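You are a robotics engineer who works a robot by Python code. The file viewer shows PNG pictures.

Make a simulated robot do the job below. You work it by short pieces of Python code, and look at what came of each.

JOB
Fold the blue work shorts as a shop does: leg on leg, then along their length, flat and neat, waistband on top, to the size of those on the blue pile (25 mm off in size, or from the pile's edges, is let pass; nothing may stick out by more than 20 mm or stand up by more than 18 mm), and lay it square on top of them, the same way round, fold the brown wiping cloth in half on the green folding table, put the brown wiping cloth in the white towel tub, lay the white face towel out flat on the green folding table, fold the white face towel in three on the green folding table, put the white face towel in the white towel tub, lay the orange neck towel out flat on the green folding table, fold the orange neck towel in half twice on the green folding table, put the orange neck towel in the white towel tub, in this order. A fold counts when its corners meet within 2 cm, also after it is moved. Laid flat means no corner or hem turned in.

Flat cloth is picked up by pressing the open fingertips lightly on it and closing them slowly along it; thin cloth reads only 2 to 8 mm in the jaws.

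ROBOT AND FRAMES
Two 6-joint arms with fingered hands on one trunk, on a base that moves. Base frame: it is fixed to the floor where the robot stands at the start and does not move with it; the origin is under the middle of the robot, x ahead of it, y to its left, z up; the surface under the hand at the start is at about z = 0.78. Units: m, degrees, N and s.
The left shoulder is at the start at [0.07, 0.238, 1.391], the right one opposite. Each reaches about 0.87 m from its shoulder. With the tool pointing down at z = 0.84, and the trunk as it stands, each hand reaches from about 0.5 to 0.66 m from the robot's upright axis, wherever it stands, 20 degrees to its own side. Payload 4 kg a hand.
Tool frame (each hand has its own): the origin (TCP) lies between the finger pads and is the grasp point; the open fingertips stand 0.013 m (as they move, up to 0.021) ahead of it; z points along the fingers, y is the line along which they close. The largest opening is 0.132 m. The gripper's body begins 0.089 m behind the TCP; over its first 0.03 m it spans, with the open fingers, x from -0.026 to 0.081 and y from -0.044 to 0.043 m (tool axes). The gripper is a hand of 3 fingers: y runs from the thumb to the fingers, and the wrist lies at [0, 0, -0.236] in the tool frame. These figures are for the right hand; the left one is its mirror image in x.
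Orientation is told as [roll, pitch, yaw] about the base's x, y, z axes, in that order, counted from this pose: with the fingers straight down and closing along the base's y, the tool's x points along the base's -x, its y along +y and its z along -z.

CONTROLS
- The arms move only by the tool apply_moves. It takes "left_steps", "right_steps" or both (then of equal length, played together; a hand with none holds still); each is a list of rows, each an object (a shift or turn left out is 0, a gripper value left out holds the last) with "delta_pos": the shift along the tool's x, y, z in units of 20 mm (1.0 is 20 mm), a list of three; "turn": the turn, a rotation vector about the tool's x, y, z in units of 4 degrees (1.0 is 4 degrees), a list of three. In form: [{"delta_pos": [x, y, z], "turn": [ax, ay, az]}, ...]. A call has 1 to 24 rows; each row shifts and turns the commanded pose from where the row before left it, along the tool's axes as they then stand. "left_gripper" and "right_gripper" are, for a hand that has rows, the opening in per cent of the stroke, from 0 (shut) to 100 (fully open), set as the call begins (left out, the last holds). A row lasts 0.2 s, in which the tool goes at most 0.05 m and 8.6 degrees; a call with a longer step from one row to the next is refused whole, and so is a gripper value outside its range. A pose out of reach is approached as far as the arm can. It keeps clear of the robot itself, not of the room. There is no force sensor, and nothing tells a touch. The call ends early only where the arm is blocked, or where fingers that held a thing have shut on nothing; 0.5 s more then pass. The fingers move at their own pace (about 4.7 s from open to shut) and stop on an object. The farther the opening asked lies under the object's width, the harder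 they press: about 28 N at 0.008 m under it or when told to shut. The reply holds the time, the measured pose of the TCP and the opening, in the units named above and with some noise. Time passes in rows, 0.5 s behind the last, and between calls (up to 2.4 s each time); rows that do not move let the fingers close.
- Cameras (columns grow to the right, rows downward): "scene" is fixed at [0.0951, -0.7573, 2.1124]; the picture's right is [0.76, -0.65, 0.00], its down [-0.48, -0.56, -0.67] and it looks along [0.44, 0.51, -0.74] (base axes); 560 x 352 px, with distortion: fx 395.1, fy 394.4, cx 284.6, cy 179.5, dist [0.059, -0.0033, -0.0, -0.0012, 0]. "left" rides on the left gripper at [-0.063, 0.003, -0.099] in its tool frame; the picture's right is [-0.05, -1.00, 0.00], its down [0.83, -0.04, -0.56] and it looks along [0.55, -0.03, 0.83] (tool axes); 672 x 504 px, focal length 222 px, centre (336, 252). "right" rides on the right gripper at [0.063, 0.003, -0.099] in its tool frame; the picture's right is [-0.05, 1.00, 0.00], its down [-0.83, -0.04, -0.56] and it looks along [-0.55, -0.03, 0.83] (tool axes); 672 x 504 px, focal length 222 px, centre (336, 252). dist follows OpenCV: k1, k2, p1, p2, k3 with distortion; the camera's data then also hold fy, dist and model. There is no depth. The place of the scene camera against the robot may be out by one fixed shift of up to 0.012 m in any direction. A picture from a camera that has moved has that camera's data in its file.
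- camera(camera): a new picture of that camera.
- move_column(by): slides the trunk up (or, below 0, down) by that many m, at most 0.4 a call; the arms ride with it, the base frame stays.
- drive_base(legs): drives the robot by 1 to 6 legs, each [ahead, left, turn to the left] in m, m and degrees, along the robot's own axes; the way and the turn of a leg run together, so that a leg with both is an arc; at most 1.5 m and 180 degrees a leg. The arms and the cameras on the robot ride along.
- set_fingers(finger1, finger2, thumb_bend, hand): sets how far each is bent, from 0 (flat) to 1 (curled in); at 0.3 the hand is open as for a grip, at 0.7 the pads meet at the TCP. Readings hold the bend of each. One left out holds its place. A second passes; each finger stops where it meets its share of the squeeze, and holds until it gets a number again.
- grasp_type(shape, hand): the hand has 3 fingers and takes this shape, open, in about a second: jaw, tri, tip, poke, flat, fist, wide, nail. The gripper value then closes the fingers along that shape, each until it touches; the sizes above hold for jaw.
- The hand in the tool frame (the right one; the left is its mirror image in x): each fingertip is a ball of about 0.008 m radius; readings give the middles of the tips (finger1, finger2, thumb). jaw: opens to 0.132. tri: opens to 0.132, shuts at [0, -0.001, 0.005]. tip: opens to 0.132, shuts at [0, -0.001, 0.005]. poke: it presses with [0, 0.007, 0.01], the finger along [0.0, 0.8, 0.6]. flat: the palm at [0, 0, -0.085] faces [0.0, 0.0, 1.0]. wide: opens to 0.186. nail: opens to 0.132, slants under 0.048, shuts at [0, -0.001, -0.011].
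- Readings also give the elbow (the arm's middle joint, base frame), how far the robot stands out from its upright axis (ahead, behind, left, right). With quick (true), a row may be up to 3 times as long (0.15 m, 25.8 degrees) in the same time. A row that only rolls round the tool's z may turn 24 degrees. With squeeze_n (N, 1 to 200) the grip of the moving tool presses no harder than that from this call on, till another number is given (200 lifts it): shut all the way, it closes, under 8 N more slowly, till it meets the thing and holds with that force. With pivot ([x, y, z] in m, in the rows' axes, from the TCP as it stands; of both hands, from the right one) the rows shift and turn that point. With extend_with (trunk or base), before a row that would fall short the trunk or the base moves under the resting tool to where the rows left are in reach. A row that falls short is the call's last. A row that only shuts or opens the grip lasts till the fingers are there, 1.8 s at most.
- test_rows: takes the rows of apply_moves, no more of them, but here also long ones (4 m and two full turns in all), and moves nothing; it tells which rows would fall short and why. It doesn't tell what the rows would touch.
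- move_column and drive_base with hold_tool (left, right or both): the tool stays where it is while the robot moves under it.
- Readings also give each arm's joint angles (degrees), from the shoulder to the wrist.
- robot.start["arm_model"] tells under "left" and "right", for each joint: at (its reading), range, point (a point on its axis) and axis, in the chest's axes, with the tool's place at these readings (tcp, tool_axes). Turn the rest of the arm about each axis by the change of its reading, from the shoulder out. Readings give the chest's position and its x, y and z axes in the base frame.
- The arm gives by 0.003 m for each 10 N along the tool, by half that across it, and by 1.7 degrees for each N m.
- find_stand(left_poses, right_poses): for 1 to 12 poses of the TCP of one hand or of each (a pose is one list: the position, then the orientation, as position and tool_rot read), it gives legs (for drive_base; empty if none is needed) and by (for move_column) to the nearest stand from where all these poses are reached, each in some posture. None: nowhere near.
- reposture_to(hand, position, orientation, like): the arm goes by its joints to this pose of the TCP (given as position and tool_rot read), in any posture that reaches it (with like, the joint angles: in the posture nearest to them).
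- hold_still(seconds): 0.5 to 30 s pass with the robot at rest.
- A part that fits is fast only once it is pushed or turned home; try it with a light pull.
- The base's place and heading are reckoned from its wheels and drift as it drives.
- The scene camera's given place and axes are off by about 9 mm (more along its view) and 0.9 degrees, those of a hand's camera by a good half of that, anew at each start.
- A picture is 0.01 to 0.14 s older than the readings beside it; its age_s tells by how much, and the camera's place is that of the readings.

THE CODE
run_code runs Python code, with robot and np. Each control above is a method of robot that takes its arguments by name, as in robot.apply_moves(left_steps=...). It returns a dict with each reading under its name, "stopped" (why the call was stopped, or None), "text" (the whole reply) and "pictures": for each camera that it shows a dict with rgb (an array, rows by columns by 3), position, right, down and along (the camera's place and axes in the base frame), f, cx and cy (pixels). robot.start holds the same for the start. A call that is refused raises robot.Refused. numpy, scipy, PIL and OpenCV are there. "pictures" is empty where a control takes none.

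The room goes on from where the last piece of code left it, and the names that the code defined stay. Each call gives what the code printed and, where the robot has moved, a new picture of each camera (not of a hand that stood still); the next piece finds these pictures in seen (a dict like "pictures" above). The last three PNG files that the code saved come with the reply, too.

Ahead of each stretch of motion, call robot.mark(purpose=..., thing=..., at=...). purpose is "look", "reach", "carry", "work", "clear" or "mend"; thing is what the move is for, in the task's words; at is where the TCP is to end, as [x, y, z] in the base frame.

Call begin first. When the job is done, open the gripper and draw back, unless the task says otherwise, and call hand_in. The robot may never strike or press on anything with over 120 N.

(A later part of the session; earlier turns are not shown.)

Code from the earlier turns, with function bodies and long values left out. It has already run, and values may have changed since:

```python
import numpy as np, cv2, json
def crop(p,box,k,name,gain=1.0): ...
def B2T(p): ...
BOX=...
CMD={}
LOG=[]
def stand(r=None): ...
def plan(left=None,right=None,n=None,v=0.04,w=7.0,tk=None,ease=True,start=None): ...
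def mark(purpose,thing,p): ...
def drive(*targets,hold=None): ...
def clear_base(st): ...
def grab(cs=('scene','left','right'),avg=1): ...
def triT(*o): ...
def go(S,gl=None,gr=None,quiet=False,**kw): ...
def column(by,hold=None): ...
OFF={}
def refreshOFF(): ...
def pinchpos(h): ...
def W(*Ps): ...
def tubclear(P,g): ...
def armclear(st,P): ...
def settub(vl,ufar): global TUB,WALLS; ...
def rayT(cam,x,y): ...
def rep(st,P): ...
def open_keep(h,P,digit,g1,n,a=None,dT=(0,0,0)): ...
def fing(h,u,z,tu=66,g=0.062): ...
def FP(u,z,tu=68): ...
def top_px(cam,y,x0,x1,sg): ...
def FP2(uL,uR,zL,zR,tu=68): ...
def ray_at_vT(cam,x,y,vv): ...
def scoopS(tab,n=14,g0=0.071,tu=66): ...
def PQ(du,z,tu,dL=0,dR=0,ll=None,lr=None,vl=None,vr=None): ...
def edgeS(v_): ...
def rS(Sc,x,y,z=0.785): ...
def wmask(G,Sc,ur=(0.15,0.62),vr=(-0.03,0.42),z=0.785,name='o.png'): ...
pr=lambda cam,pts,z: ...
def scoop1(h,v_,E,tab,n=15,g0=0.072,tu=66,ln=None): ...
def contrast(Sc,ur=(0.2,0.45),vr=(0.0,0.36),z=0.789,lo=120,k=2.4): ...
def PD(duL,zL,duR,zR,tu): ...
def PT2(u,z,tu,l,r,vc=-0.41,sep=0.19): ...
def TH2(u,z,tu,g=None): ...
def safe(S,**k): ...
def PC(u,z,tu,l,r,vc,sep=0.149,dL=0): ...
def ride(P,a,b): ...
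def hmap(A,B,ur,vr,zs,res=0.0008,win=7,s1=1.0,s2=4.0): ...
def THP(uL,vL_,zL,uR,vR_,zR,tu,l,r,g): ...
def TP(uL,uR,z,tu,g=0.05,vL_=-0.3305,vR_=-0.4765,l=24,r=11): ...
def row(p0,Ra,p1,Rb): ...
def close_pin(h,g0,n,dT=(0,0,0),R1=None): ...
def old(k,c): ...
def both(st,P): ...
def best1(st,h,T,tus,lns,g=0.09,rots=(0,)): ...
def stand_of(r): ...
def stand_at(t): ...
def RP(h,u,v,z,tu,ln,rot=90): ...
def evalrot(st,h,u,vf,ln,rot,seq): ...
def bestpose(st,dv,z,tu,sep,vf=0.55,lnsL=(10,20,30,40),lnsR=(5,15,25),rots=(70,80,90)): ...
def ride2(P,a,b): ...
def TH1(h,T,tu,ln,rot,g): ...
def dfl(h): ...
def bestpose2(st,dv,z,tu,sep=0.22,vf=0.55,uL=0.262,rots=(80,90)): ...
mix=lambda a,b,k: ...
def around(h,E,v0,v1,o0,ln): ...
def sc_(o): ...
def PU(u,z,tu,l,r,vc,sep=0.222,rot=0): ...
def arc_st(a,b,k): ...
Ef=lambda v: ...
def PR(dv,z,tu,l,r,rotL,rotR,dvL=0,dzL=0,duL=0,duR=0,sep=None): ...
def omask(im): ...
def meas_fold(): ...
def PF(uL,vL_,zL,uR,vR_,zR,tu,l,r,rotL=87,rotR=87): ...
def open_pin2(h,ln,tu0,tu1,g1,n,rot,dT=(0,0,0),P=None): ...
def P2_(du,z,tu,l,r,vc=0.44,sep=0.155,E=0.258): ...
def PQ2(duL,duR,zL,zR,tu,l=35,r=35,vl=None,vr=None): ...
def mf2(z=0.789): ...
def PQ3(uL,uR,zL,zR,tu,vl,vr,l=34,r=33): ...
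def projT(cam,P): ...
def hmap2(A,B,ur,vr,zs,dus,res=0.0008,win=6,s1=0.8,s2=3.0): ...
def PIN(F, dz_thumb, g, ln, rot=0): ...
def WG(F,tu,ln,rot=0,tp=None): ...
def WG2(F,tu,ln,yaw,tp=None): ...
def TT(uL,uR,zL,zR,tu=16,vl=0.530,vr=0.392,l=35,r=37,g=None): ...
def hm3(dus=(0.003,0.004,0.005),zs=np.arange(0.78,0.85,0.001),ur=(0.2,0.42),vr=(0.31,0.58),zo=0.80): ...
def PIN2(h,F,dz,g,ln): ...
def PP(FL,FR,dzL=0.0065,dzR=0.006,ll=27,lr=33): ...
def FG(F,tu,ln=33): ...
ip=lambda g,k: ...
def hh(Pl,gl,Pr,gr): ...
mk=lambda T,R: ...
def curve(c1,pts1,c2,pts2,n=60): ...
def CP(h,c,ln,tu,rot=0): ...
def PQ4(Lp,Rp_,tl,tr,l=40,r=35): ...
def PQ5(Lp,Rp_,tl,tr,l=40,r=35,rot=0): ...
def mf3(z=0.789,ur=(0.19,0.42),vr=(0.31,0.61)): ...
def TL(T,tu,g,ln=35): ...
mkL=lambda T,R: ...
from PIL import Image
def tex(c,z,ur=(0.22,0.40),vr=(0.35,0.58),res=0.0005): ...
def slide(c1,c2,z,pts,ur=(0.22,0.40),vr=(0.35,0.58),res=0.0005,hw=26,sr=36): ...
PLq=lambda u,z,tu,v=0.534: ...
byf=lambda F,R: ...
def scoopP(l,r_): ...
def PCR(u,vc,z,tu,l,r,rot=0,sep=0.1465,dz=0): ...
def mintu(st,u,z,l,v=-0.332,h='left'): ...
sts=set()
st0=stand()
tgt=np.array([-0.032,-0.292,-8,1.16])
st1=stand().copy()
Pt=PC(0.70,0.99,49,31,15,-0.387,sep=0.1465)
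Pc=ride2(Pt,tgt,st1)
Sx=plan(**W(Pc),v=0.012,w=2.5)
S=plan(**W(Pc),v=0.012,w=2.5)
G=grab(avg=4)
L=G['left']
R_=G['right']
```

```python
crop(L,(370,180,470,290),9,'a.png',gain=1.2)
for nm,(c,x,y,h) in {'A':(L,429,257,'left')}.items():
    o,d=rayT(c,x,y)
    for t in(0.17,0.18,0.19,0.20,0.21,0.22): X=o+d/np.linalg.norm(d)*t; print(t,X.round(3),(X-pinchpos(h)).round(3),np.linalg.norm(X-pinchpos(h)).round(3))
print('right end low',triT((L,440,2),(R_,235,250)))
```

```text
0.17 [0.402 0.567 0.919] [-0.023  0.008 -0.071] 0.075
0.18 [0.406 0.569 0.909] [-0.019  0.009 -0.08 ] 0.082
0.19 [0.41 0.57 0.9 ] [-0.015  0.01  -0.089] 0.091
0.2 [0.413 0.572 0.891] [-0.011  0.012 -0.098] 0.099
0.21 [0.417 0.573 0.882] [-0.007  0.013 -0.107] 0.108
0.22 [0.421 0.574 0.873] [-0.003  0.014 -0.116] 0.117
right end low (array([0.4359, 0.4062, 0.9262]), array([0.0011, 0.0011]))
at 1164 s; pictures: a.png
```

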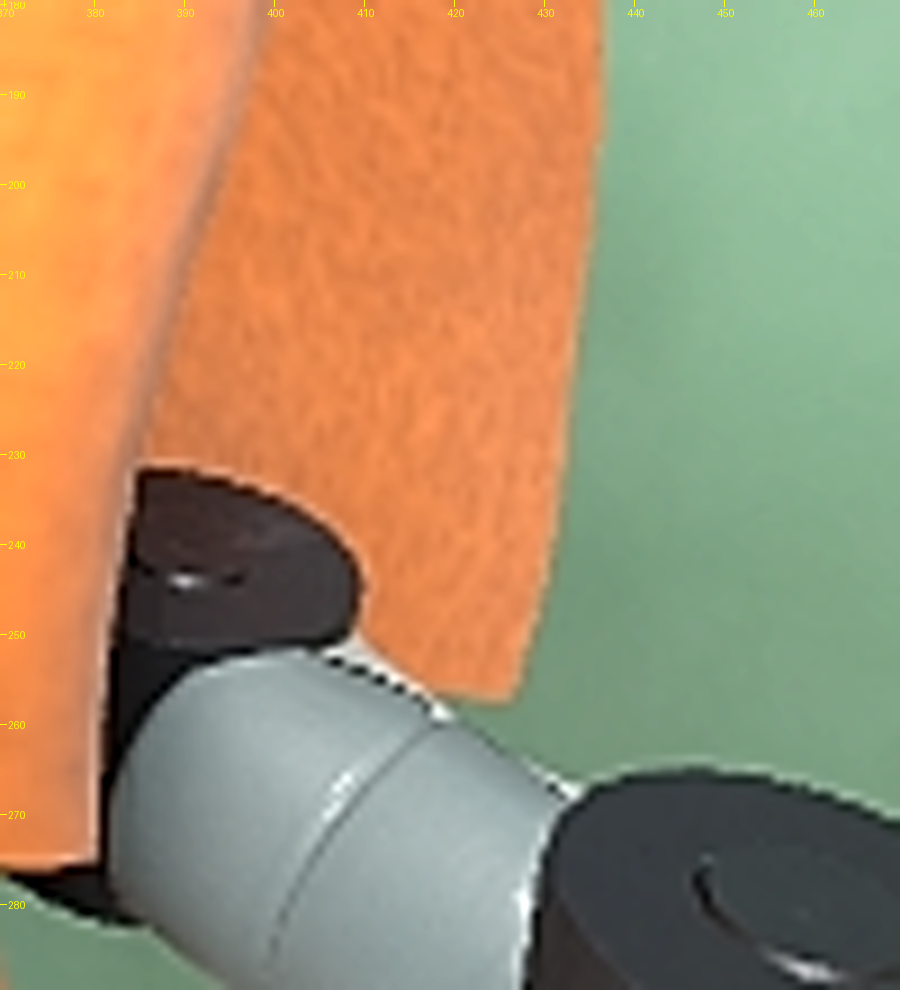

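```python
for st in (tgt,np.array([-0.025,-0.30,-6,1.16])):
  for (u,z,tu) in[(0.82,0.92,58),(0.81,0.90,57),(0.79,0.88,54),(0.76,0.855,50),(0.735,0.835,45),(0.715,0.825,38)]:
    P=PC(u,z,tu,31,14,-0.402,sep=0.1465); print((u,z,tu),rep(st,P),armclear(st,P),tubclear(P,0.015))
```

```text
(0.82, 0.92, 58) l:[54, -6, 47, 27, -45, -16] m13 r:[64, -9, 29, 20, -39, -19] m12 ('cab', 0.027) {'near': 0.121, 'left': 0.071, 'right': 0.088, 'far': 0.068, 'floor': 0.112}
(0.81, 0.9, 57) l:[52, -6, 49, 26, -45, -15] m12 r:[61, -9, 34, 19, -40, -18] m11 ('cab', 0.027) {'near': 0.102, 'left': 0.059, 'right': 0.079, 'far': 0.065, 'floor': 0.093}
(0.79, 0.88, 54) l:[48, -6, 54, 25, -48, -13] m11 r:[55, -9, 42, 16, -46, -16] m10 ('cab', 0.027) {'near': 0.079, 'left': 0.046, 'right': 0.072, 'far': 0.063, 'floor': 0.076}
(0.76, 0.855, 50) l:[42, -7, 61, 22, -53, -9] m9 r:[49, -9, 51, 14, -53, -14] m8 ('cab', 0.027) {'near': 0.048, 'left': 0.029, 'right': 0.06, 'far': 0.076, 'floor': 0.054}
(0.735, 0.835, 45) l:[39, -8, 65, 21, -59, -6] m7 r:[46, -9, 56, 12, -59, -12] m8 ('cab', 0.027) {'near': 0.027, 'left': 0.019, 'right': 0.053, 'far': 0.096, 'floor': 0.036}
(0.715, 0.825, 38) l:[39, -8, 66, 20, -66, -2] m7 r:[47, -9, 56, 11, -67, -9] m8 ('cab', 0.027) {'near': 0.019, 'left': 0.018, 'right': 0.054, 'far': 0.113, 'floor': 0.029}
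(0.82, 0.92, 58) l:[54, -7, 47, 27, -45, -17] m11 r:[58, -7, 42, 17, -44, -15] m12 ('cab', 0.027) {'near': 0.121, 'left': 0.071, 'right': 0.088, 'far': 0.068, 'floor': 0.112}
(0.81, 0.9, 57) l:[51, -8, 49, 26, -45, -17] m10 r:[55, -7, 45, 16, -45, -15] m11 ('cab', 0.027) {'near': 0.102, 'left': 0.059, 'right': 0.079, 'far': 0.065, 'floor': 0.093}
(0.79, 0.88, 54) l:[47, -8, 54, 24, -49, -14] m9 r:[51, -8, 51, 15, -50, -14] m10 ('cab', 0.027) {'near': 0.079, 'left': 0.046, 'right': 0.072, 'far': 0.063, 'floor': 0.076}
(0.76, 0.855, 50) l:[42, -9, 61, 22, -54, -11] m7 r:[45, -8, 58, 13, -56, -12] m9 ('cab', 0.027) {'near': 0.048, 'left': 0.029, 'right': 0.06, 'far': 0.076, 'floor': 0.054}
(0.735, 0.835, 45) l:[39, -9, 65, 21, -59, -8] m6 r:[43, -8, 62, 11, -62, -10] m8 ('cab', 0.027) {'near': 0.027, 'left': 0.019, 'right': 0.053, 'far': 0.096, 'floor': 0.036}
(0.715, 0.825, 38) l:[39, -9, 66, 20, -66, -3] m6 r:[43, -8, 63, 10, -70, -8] m8 ('cab', 0.027) {'near': 0.019, 'left': 0.018, 'right': 0.054, 'far': 0.113, 'floor': 0.029}
at 1164 s; pictures: none, as the robot has not moved
```

```python
mark('carry','orange neck towel',[0.70,-0.46,0.99])
r=drive([-0.032,-0.292,-7.5]); refreshOFF(); print(pinchpos('left'),pinchpos('right'))
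G=grab(avg=4); L=G['left']; R_=G['right']
Image.fromarray(L['rgb']).resize((1344,1008),Image.BICUBIC).save('l.png'); Image.fromarray(np.clip(R_['rgb']*1.3,0,255).astype(np.uint8)).resize((1344,1008),Image.BICUBIC).save('r.png')
crop(G['scene'],(250,150,420,330),6,'c.png')
```

```text
legs [[0.284, -0.712, -11.7]] took 4.6
left at [ 0.6838 -0.2776  0.9948] off cmd mm [0. 0. 0.] gap 0.0134 bend [0.68, 0.68, 0.64] q [41.2, -9.5, 0.0, 90.3, 15.9, -80.7, 1.2]
right at [ 0.683  -0.4276  0.9938] off cmd mm [0. 0. 0.] gap 0.0198 bend [0.65, 0.64, 0.63] q [46.9, -12.6, 0.0, 82.3, 8.0, -82.0, -6.4]
stand [-0.047 -0.262 -7.5    1.161] clock 1168.8 stopped None
[ 0.6841 -0.2802  0.99  ] [ 0.6854 -0.4267  0.9891]
at 1169 s; pictures: scene, right, left, l.png, r.png, c.png
```

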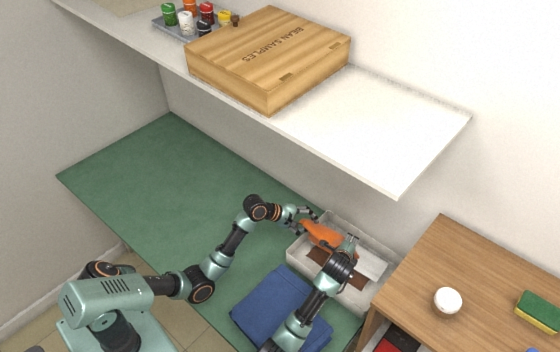

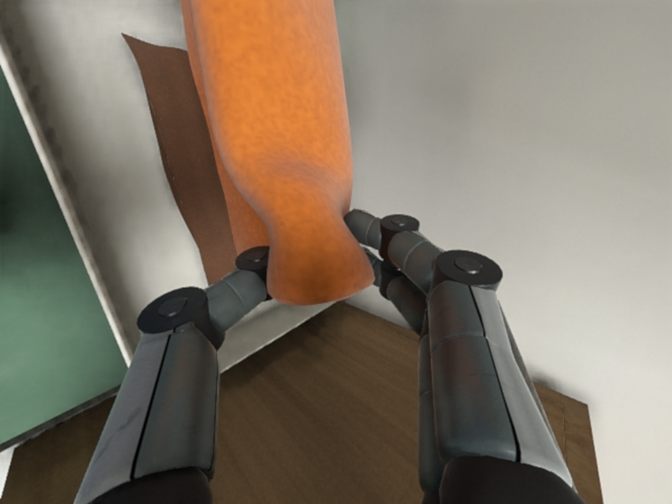

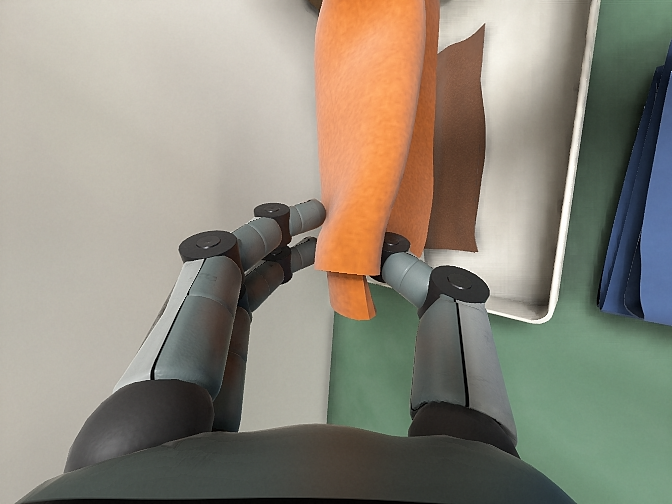

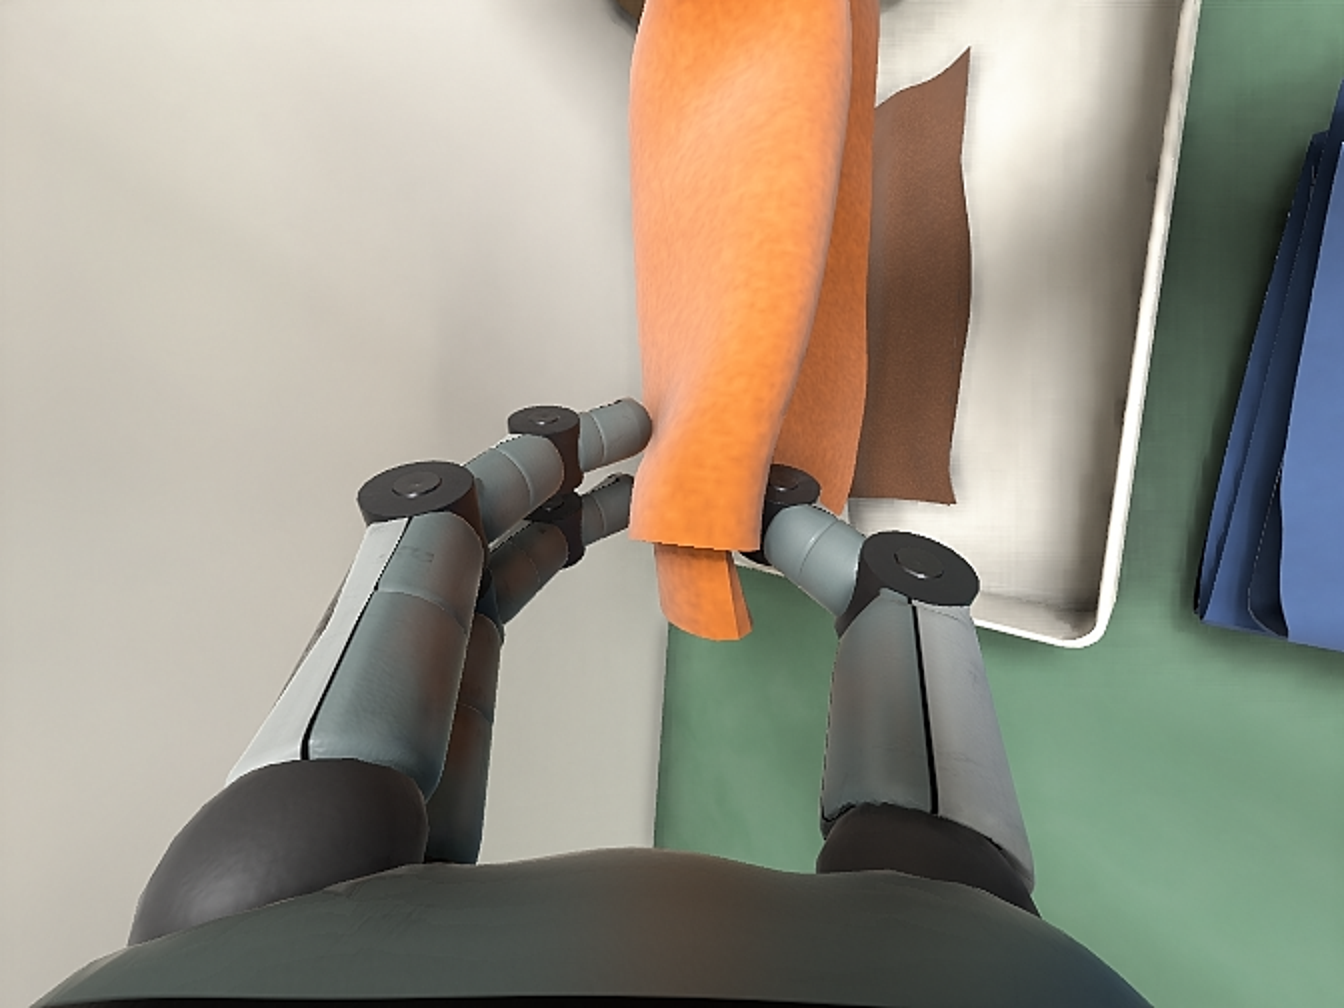

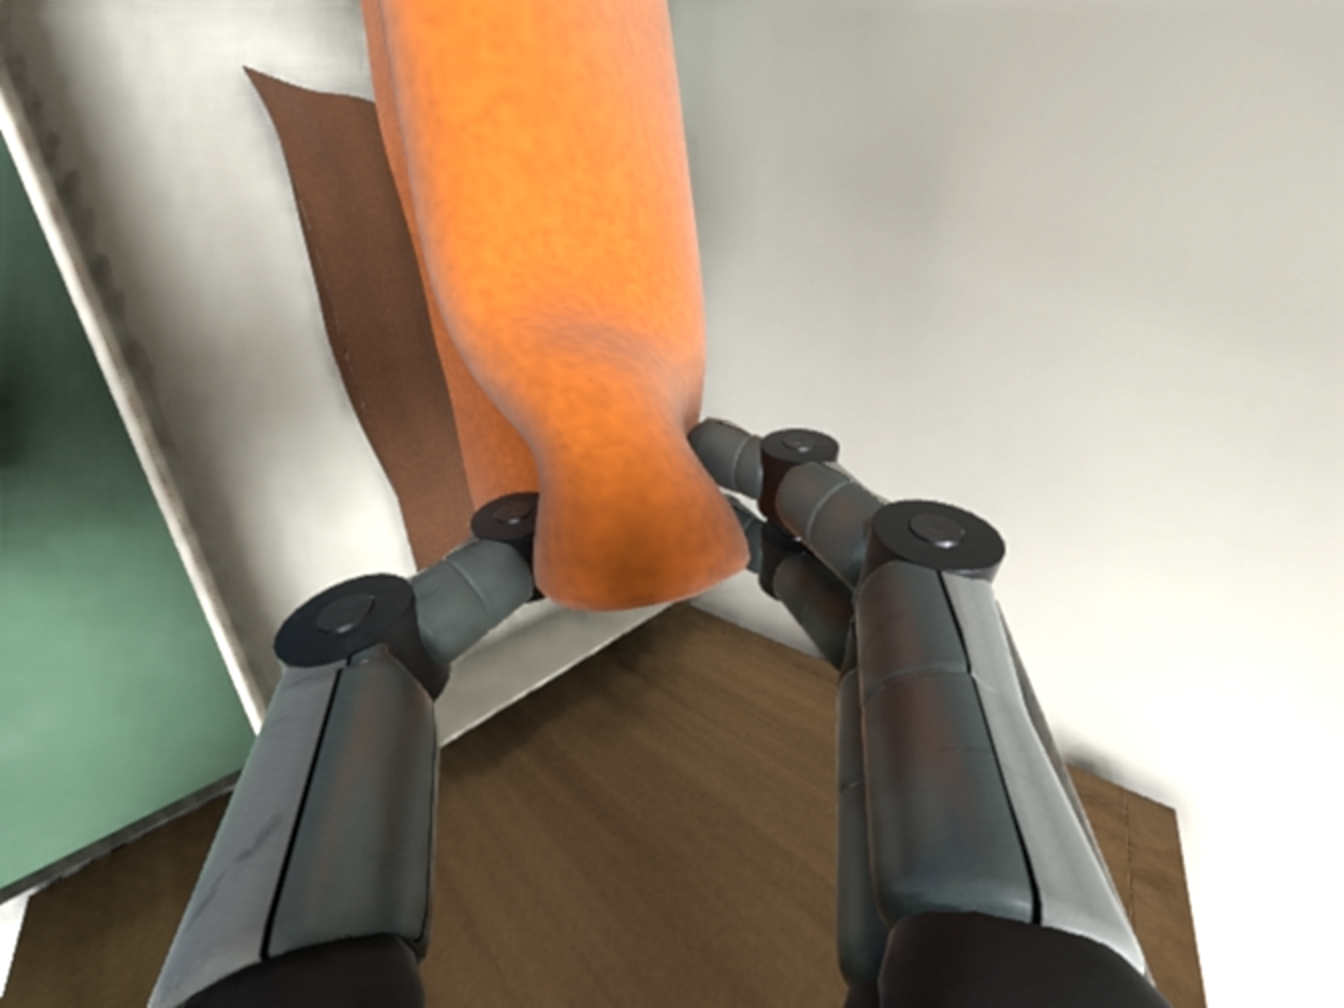

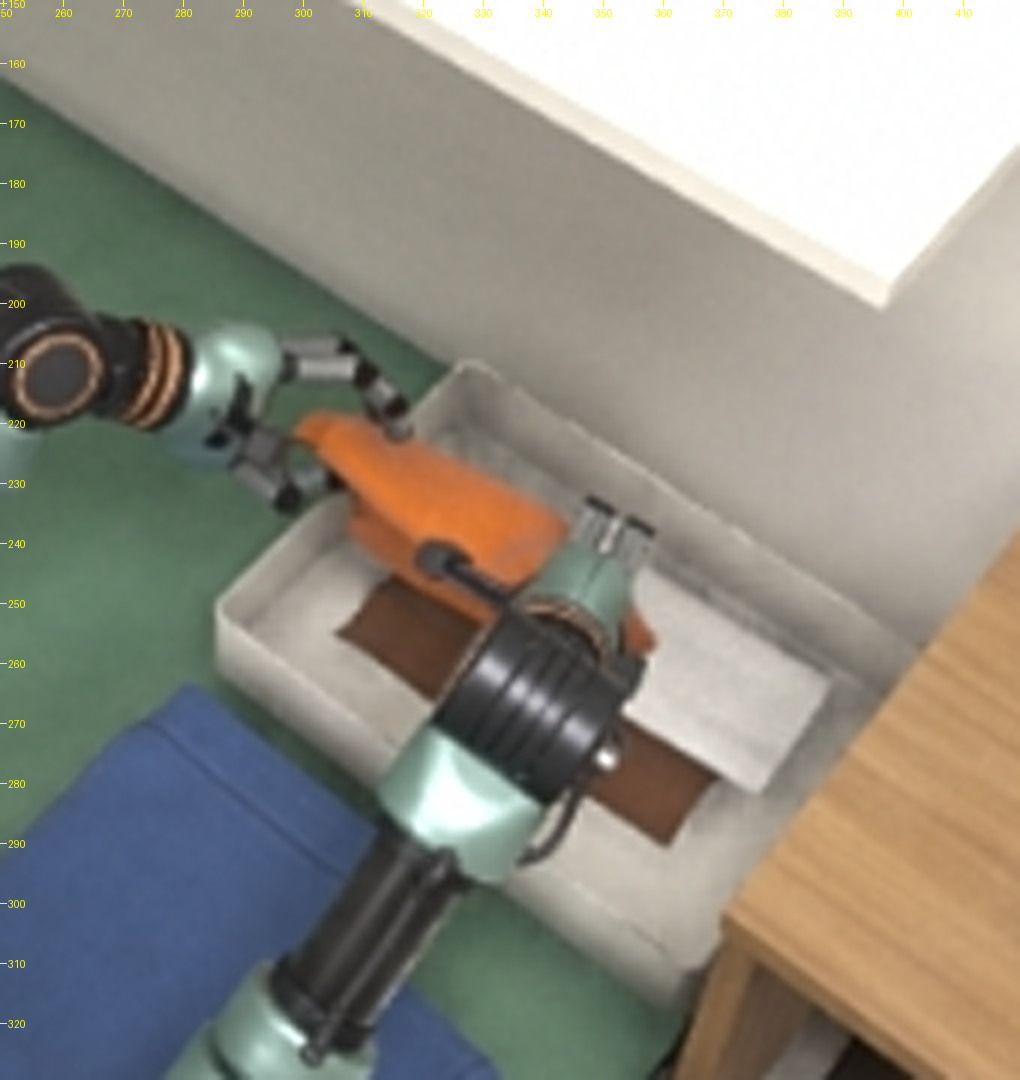

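```python
print(r['text'][:300])
print('near rim outer L',pr(L,[(600,2),(580,150),(556,305)],0.855),'left rim outer',pr(L,[(530,322),(490,313),(372,283)],0.855))
print('near rim outer R',pr(R_,[(0,65),(60,215),(127,365)],0.855),'right rim',pr(R_,[(222,372),(280,338),(340,302)],0.855))
print('brown near-left',triT((L,477,251.5),(R_,122,33)),'near-right',pr(L,[(485,23)],0.793))
print('back wall',pr(L,[(334,312),(327,422)],0.781),'table right edge',pr(R_,[(0,444),(118,387)],0.781))
for x,y in [(346,303),(418,333),(535,383)]:
    o,d=rayT(R_,x,y); print(x,y,(o+d*(0.895-o[0])/d[0]).round(3))
print('pile',pr(L,[(598,310),(655,68)],0.80))
```

```text
clock: 1168.8
left_position: [0.7142, -0.186, 0.9948]
left_tool_rot: [53.2, -19.8, -106.6]
left_finger_gap: 0.0134
left_shape: jaw
left_bend: [0.68, 0.68, 0.64]
left_fingertips: [[-0.0119, 0.0117, 0.0045], [0.0114, 0.0109, 0.0051], [-0.0007, -0.0181, 0.0037]]
left_joint angles: [41.2, -9.5, 0.0, 90.
near rim outer L [[0.595, -0.434], [0.597, -0.343], [0.601, -0.238]] left rim outer [[0.613, -0.222], [0.638, -0.222], [0.761, -0.225]]
near rim outer R [[0.595, -0.327], [0.592, -0.402], [0.591, -0.518]] right rim [[0.65, -0.574], [0.72, -0.578], [0.834, -0.582]]
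brown near-left (array([ 0.6642, -0.2713,  0.7973]), array([0.0024, 0.0024])) near-right [[0.678, -0.516]]
back wall [[0.905, -0.135], [0.91, 0.092]] table right edge [[0.504, -0.577], [0.574, -0.58]]
346 303 [ 0.895 -0.63   0.814]
418 333 [ 0.895 -0.63   0.96 ]
535 383 [ 0.895 -0.631  1.098]
pile [[0.579, -0.231], [0.565, -0.409]]
at 1169 s; pictures: none, as the robot has not moved
```

```python
settub(-0.226,0.862); BOX['cab']=([0.47,-2,0],[1,-0.622,1.15]); BOX['back']=([0.895,-3,0],[2,3,3])
for st in (stand(),np.array([-0.025,-0.295,-7.5,1.161])):
  print(st.round(3),[mintu(st,u,0.835,31,v=-0.327) for u in(0.69,0.71,0.73)])
  for (u,z,tu) in[(0.82,0.92,58),(0.81,0.90,57),(0.76,0.855,50),(0.715,0.825,38)]:
    P=PC(u,z,tu,31,15,-0.40,sep=0.1465); print((u,z,tu),rep(st,P),armclear(st,P),tubclear(P,0.015))
```

```text
[-0.047 -0.262 -7.5    1.161] [12, 18, 24]
(0.82, 0.92, 58) l:[64, -8, 28, 29, -35, -20] m12 r:X None {'near': 0.123, 'left': 0.072, 'right': 0.085, 'far': 0.066, 'floor': 0.111}
(0.81, 0.9, 57) l:[60, -8, 32, 28, -36, -19] m11 r:X None {'near': 0.104, 'left': 0.06, 'right': 0.076, 'far': 0.063, 'floor': 0.092}
(0.76, 0.855, 50) l:[48, -10, 50, 21, -48, -10] m8 r:[54, -5, 43, 21, -50, -18] m14 ('cab', 0.027) {'near': 0.05, 'left': 0.03, 'right': 0.057, 'far': 0.074, 'floor': 0.054}
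(0.715, 0.825, 38) l:[45, -10, 56, 18, -60, -2] m6 r:[51, -5, 49, 16, -64, -12] m13 ('cab', 0.027) {'near': 0.02, 'left': 0.019, 'right': 0.05, 'far': 0.111, 'floor': 0.028}
[-0.025 -0.295 -7.5    1.161] [4, 8, 14]
(0.82, 0.92, 58) l:[53, -6, 50, 26, -46, -16] m12 r:[60, -8, 37, 20, -42, -18] m12 ('cab', 0.027) {'near': 0.123, 'left': 0.072, 'right': 0.085, 'far': 0.066, 'floor': 0.111}
(0.81, 0.9, 57) l:[50, -6, 52, 26, -46, -15] m12 r:[57, -8, 40, 19, -43, -18] m11 ('cab', 0.027) {'near': 0.104, 'left': 0.06, 'right': 0.076, 'far': 0.063, 'floor': 0.092}
(0.76, 0.855, 50) l:[41, -7, 63, 22, -54, -10] m8 r:[47, -9, 55, 15, -55, -14] m8 ('cab', 0.027) {'near': 0.05, 'left': 0.03, 'right': 0.057, 'far': 0.074, 'floor': 0.054}
(0.715, 0.825, 38) l:[38, -8, 68, 20, -66, -2] m7 r:[45, -9, 60, 11, -68, -9] m7 ('cab', 0.027) {'near': 0.02, 'left': 0.019, 'right': 0.05, 'far': 0.111, 'floor': 0.028}
at 1169 s; pictures: none, as the robot has not moved
```

```python
r=drive([-0.025,-0.295,-7.5]); refreshOFF()
vc=-0.399
PD_=lambda u,z,tu,l=31,r=15:PC(u,z,tu,l,r,vc,sep=0.1465)
S=plan(**W(PD_(0.775,0.962,52),PD_(0.816,0.928,56)),v=0.016); safe(S)
mark('carry','orange neck towel',[0.705,-0.47,0.824])
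go(S,quiet=True); print(pinchpos('left'),pinchpos('right'))
G=grab(avg=4); L=G['left']; R_=G['right']
crop(G['scene'],(270,170,420,320),7,'c.png')
```

```text
legs [[0.027, -0.03, 0.0]] took 1.6
left at [ 0.707  -0.3104  0.9947] off cmd mm [0. 0. 0.] gap 0.0134 bend [0.68, 0.68, 0.64] q [41.2, -9.5, 0.0, 90.3, 15.9, -80.8, 1.2]
right at [ 0.706  -0.4608  0.9938] off cmd mm [0. 0. 0.] gap 0.0198 bend [0.65, 0.64, 0.63] q [46.9, -12.6, 0.0, 82.4, 8.0, -82.1, -6.4]
stand [-0.024 -0.294 -7.7    1.161] clock 1170.4 stopped None
rows 11 tight: {'left j2': (7.262, 0), 'right j2': (5.42, 0), 'right cab': (0.028, 10)}
every row is in reach
[ 0.816  -0.3252  0.9279] [ 0.8163 -0.472   0.9276]
at 1174 s; pictures: scene, right, left, c.png
```

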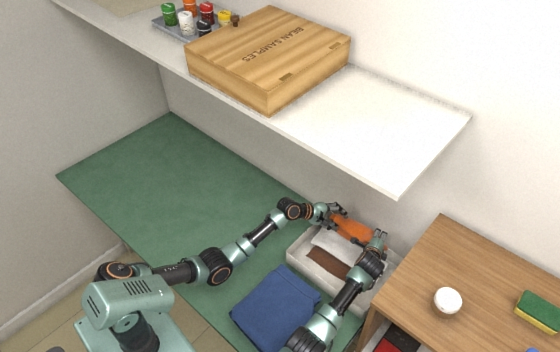

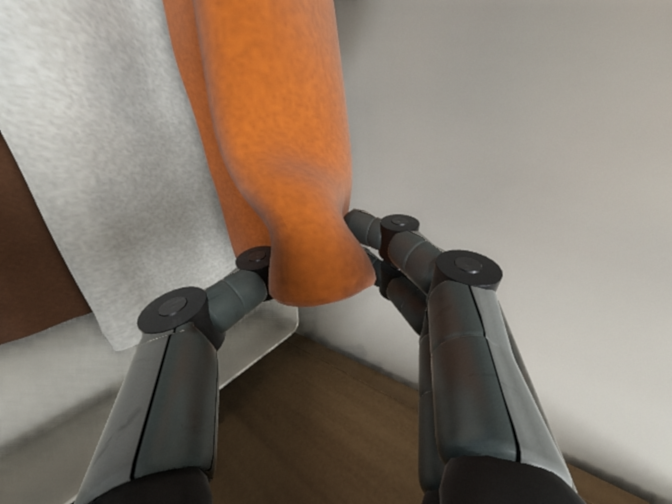

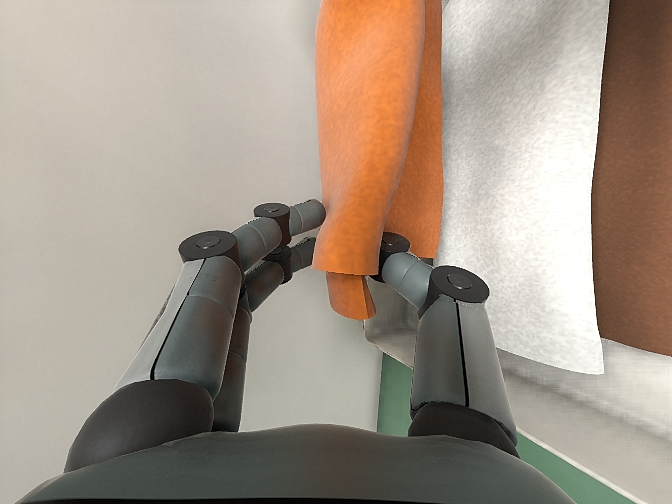

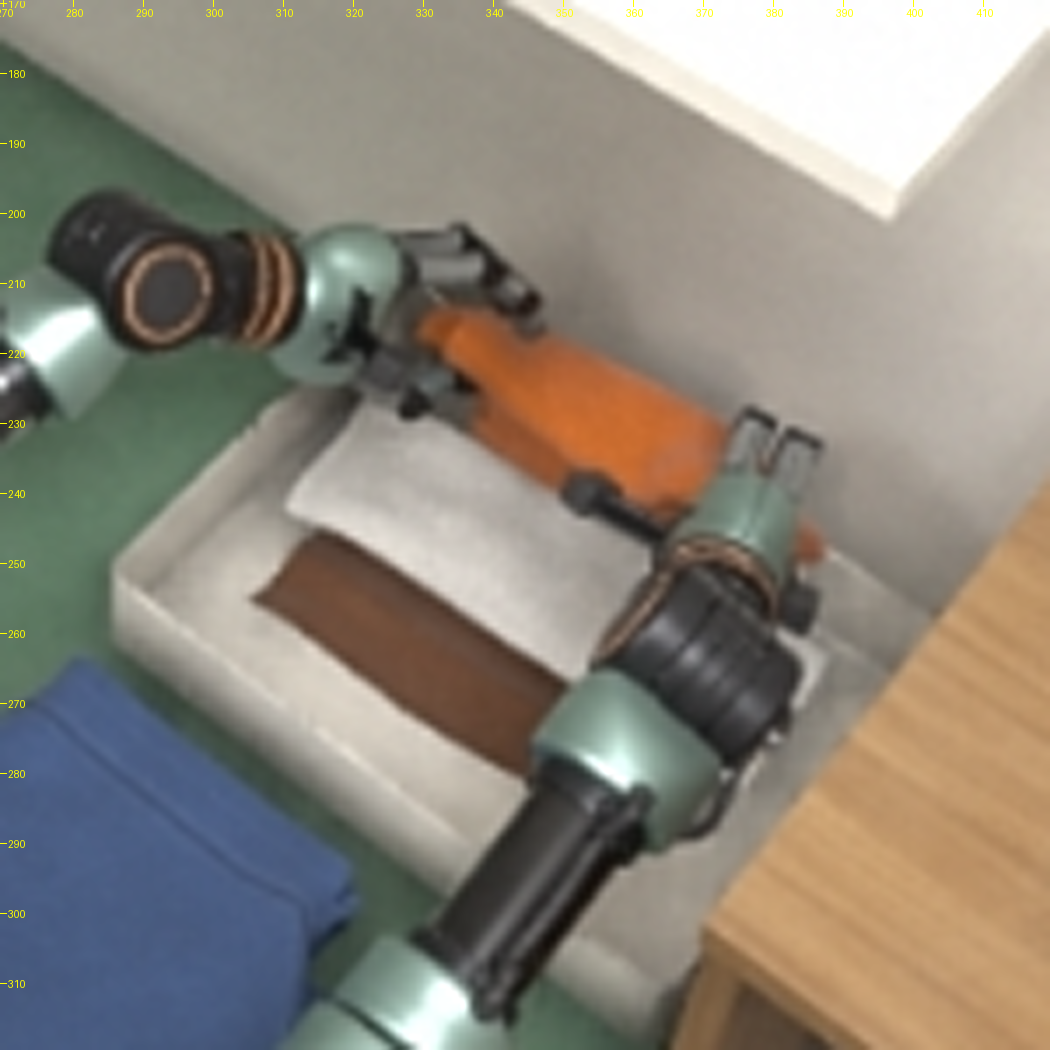

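```python
for z in(0.81,0.82,0.83,0.84):
    print(z,'L',pr(L,[(441,2),(442.5,100),(442.5,200),(435,258)],z),'R',pr(R_,[(164,2),(172,45),(188,100),(215,190),(235,255)],z))
print('white near',pr(L,[(609,2),(598,130),(592,220),(604,373)],0.80),pr(R_,[(0,131),(50,240),(112,350)],0.80))
Z,Q=hmap(L,R_,(0.66,0.84),(-0.52,-0.28),np.arange(0.784,0.84,0.001))
print('v:   ',' '.join('%5.2f'%v for v in np.arange(-0.30,-0.501,-0.02)))
for u in np.arange(0.82,0.67,-0.015):
    i=int((0.84-u)/0.0008)
    print('%.3f'%u,' '.join(('%5d'%round((Z[i,j]-0.786)*1000) if Q[i,j]>0.3 else '    .') for j in [int((-0.28-v)/0.0008) for v in np.arange(-0.30,-0.501,-0.02)]))
crop(L,(380,200,480,300),9,'a.png',gain=1.0)
```

```text
0.81 L [[0.836, -0.536], [0.829, -0.448], [0.822, -0.361], [0.825, -0.309]] R [[0.817, -0.328], [0.816, -0.35], [0.818, -0.38], [0.823, -0.441], [0.828, -0.499]]
0.82 L [[0.83, -0.525], [0.823, -0.442], [0.817, -0.359], [0.82, -0.31]] R [[0.812, -0.333], [0.811, -0.354], [0.813, -0.383], [0.818, -0.441], [0.823, -0.495]]
0.83 L [[0.824, -0.513], [0.817, -0.435], [0.811, -0.356], [0.814, -0.311]] R [[0.808, -0.339], [0.806, -0.359], [0.808, -0.386], [0.813, -0.441], [0.817, -0.492]]
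0.84 L [[0.817, -0.502], [0.811, -0.428], [0.806, -0.354], [0.808, -0.311]] R [[0.803, -0.345], [0.802, -0.363], [0.803, -0.389], [0.808, -0.44], [0.812, -0.489]]
white near [[0.737, -0.464], [0.737, -0.392], [0.735, -0.34], [0.725, -0.252]] [[0.733, -0.407], [0.732, -0.461], [0.736, -0.538]]
v:    -0.30 -0.32 -0.34 -0.36 -0.38 -0.40 -0.42 -0.44 -0.46 -0.48 -0.50
0.820     .     .     .     .     5    44     7     3     .     .     .
0.805     .     .     .     .    26    29    41    32     .     .    12
0.790     .     .     .    52    53     .     .     .     .     .     .
0.775     .     .     .     .    33     .     .     .     .     .     .
0.760     .     .     .    12     .     .     .     .     .     .     .
0.745     .     .     .     .     .     .    40    29     .     .     .
0.730     .     .     .     .     .     .    44     .     .     .     .
0.715     .     .     .     .     .     .     .     .     .     .     .
0.700     .     .     .     .     .     .     .     .     .     .     .
0.685     .     .     .     .     .     .     .     .     .     .     .
at 1174 s; pictures: a.png
```

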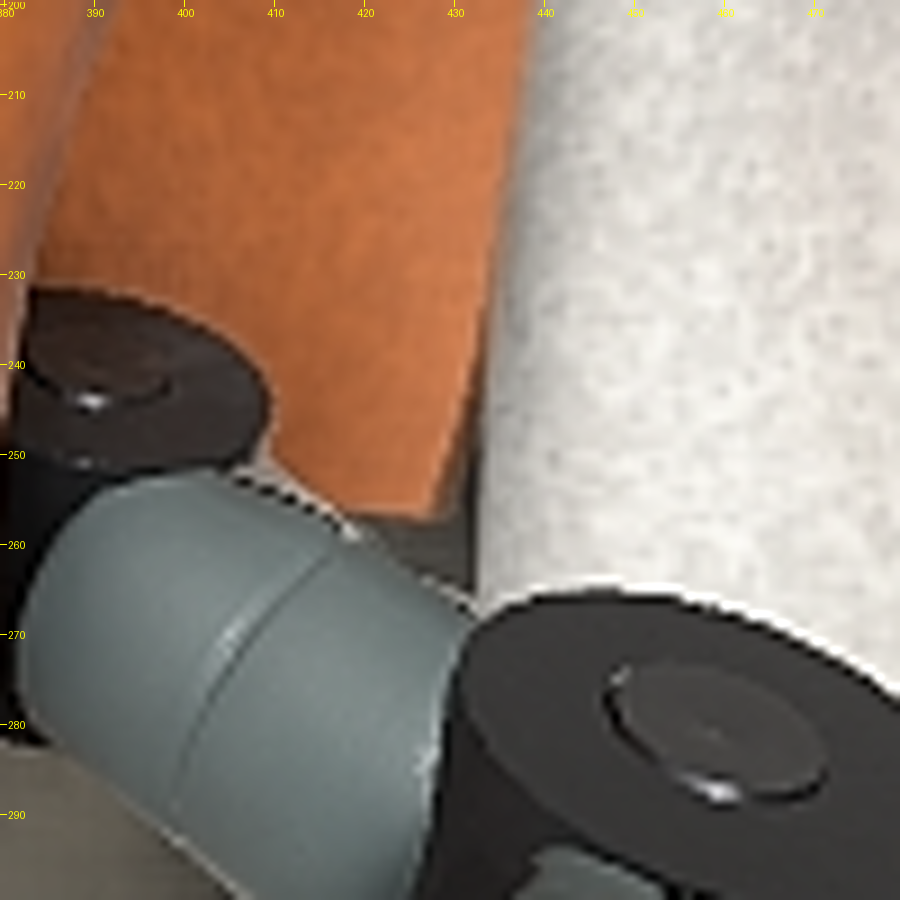

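```python
S=plan(**W(PD_(0.808,0.914,56),PD_(0.791,0.903,54),PD_(0.768,0.890,52),PD_(0.750,0.876,50)),v=0.010); safe(S)
go(S,quiet=True); print(pinchpos('left'),pinchpos('right'))
G=grab(avg=4); L=G['left']; R_=G['right']
crop(G['scene'],(270,170,420,320),7,'c.png')
```

```text
rows 12 tight: {'right j2': (7.832, 11), 'right cab': (0.028, 11), 'left j2': (7.552, 11), 'left tub': (0.017, 11), 'right tub': (0.021, 11), 'right pile': (0.042, 11), 'left pile': (0.049, 11)}
every row is in reach
[ 0.7499 -0.3257  0.8757] [ 0.7502 -0.4716  0.8762]
at 1178 s; pictures: scene, right, left, c.png
```

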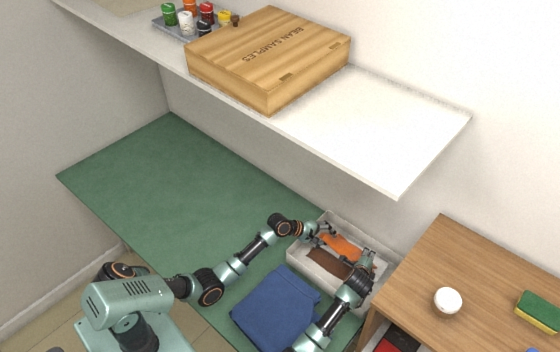

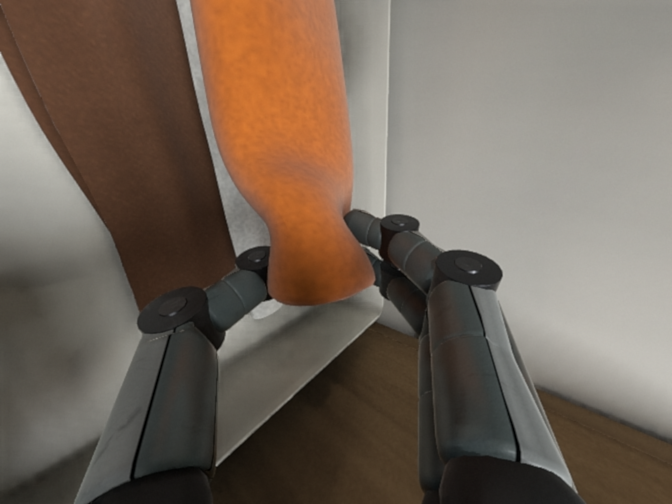

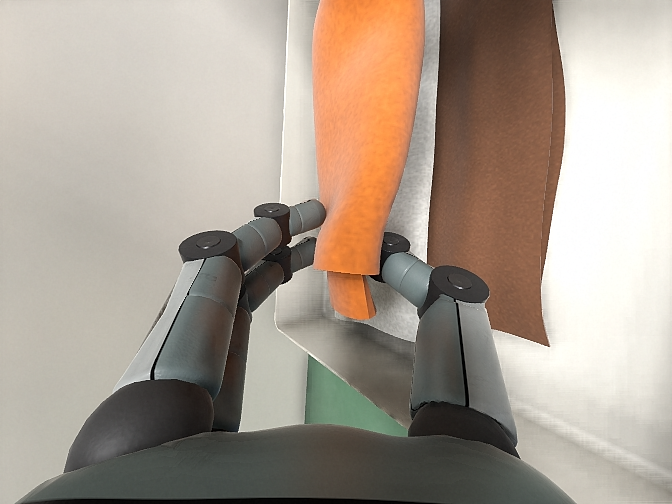

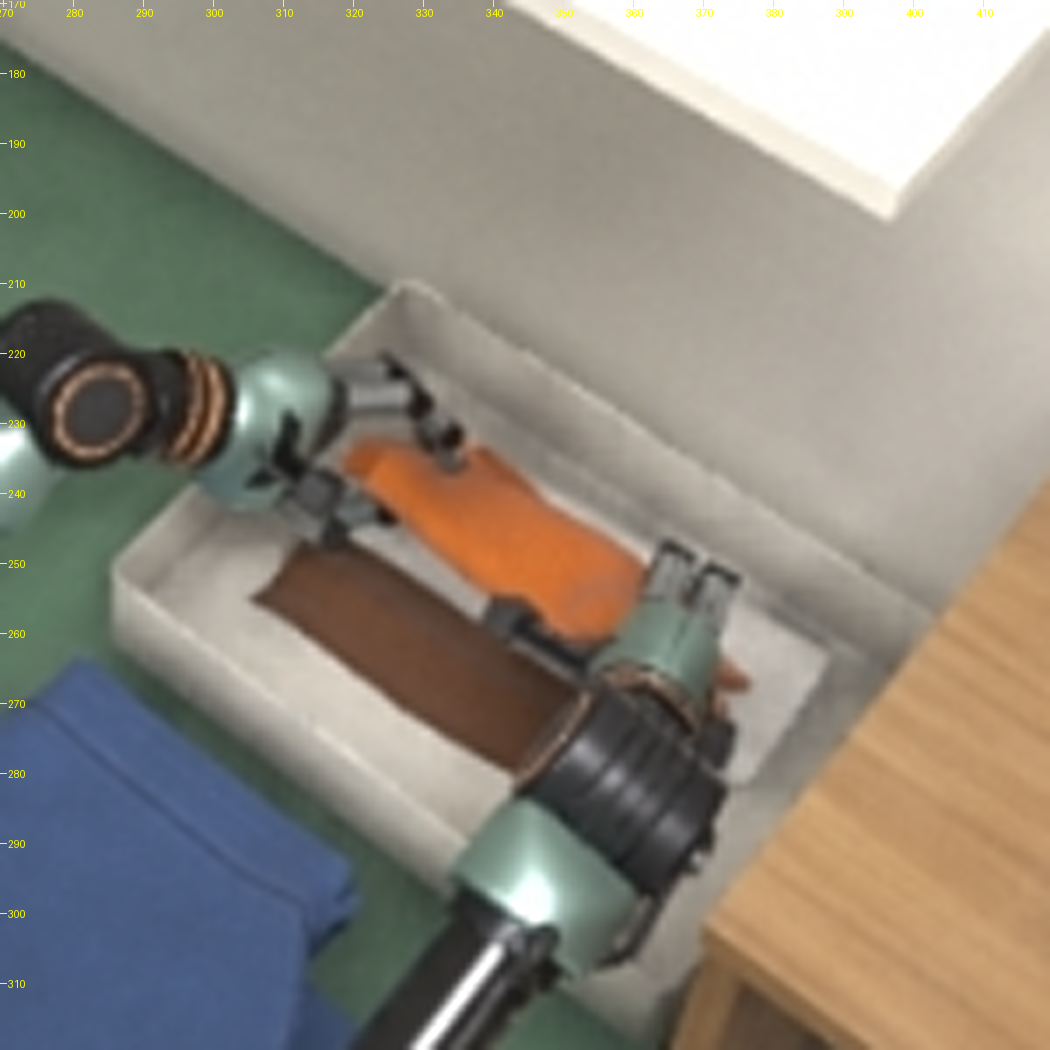

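```python
Pf=PD_(0.708,0.831,36)
print(tubclear(Pf,0.02),armclear(stand(),Pf))
S=plan(**W(PD_(0.729,0.857,46),PD_(0.715,0.841,41),Pf),v=0.009); safe(S)
go(S,quiet=True); print(pinchpos('left'),pinchpos('right'))
G=grab(avg=4); L=G['left']; R_=G['right']
crop(L,(220,0,440,340),3.2,'a.png',gain=1.0); crop(R_,(250,0,470,340),3.2,'b.png',gain=1.4)
crop(G['scene'],(270,170,420,320),7,'c.png')
```

```text
{'near': 0.02, 'left': 0.025, 'right': 0.056, 'far': 0.115, 'floor': 0.034} ('cab', 0.028)
rows 10 tight: {'left j2': (6.334, 5), 'left pile': (0.041, 4), 'left tub': (-0.02, 9), 'right j2': (7.059, 4), 'right cab': (0.028, 9), 'right pile': (0.034, 4), 'right tub': (-0.015, 9)}
every row is in reach
[ 0.7073 -0.3259  0.8306] [ 0.7082 -0.4719  0.8309]
at 1180 s; pictures: scene, right, left, a.png, b.png, c.png
```

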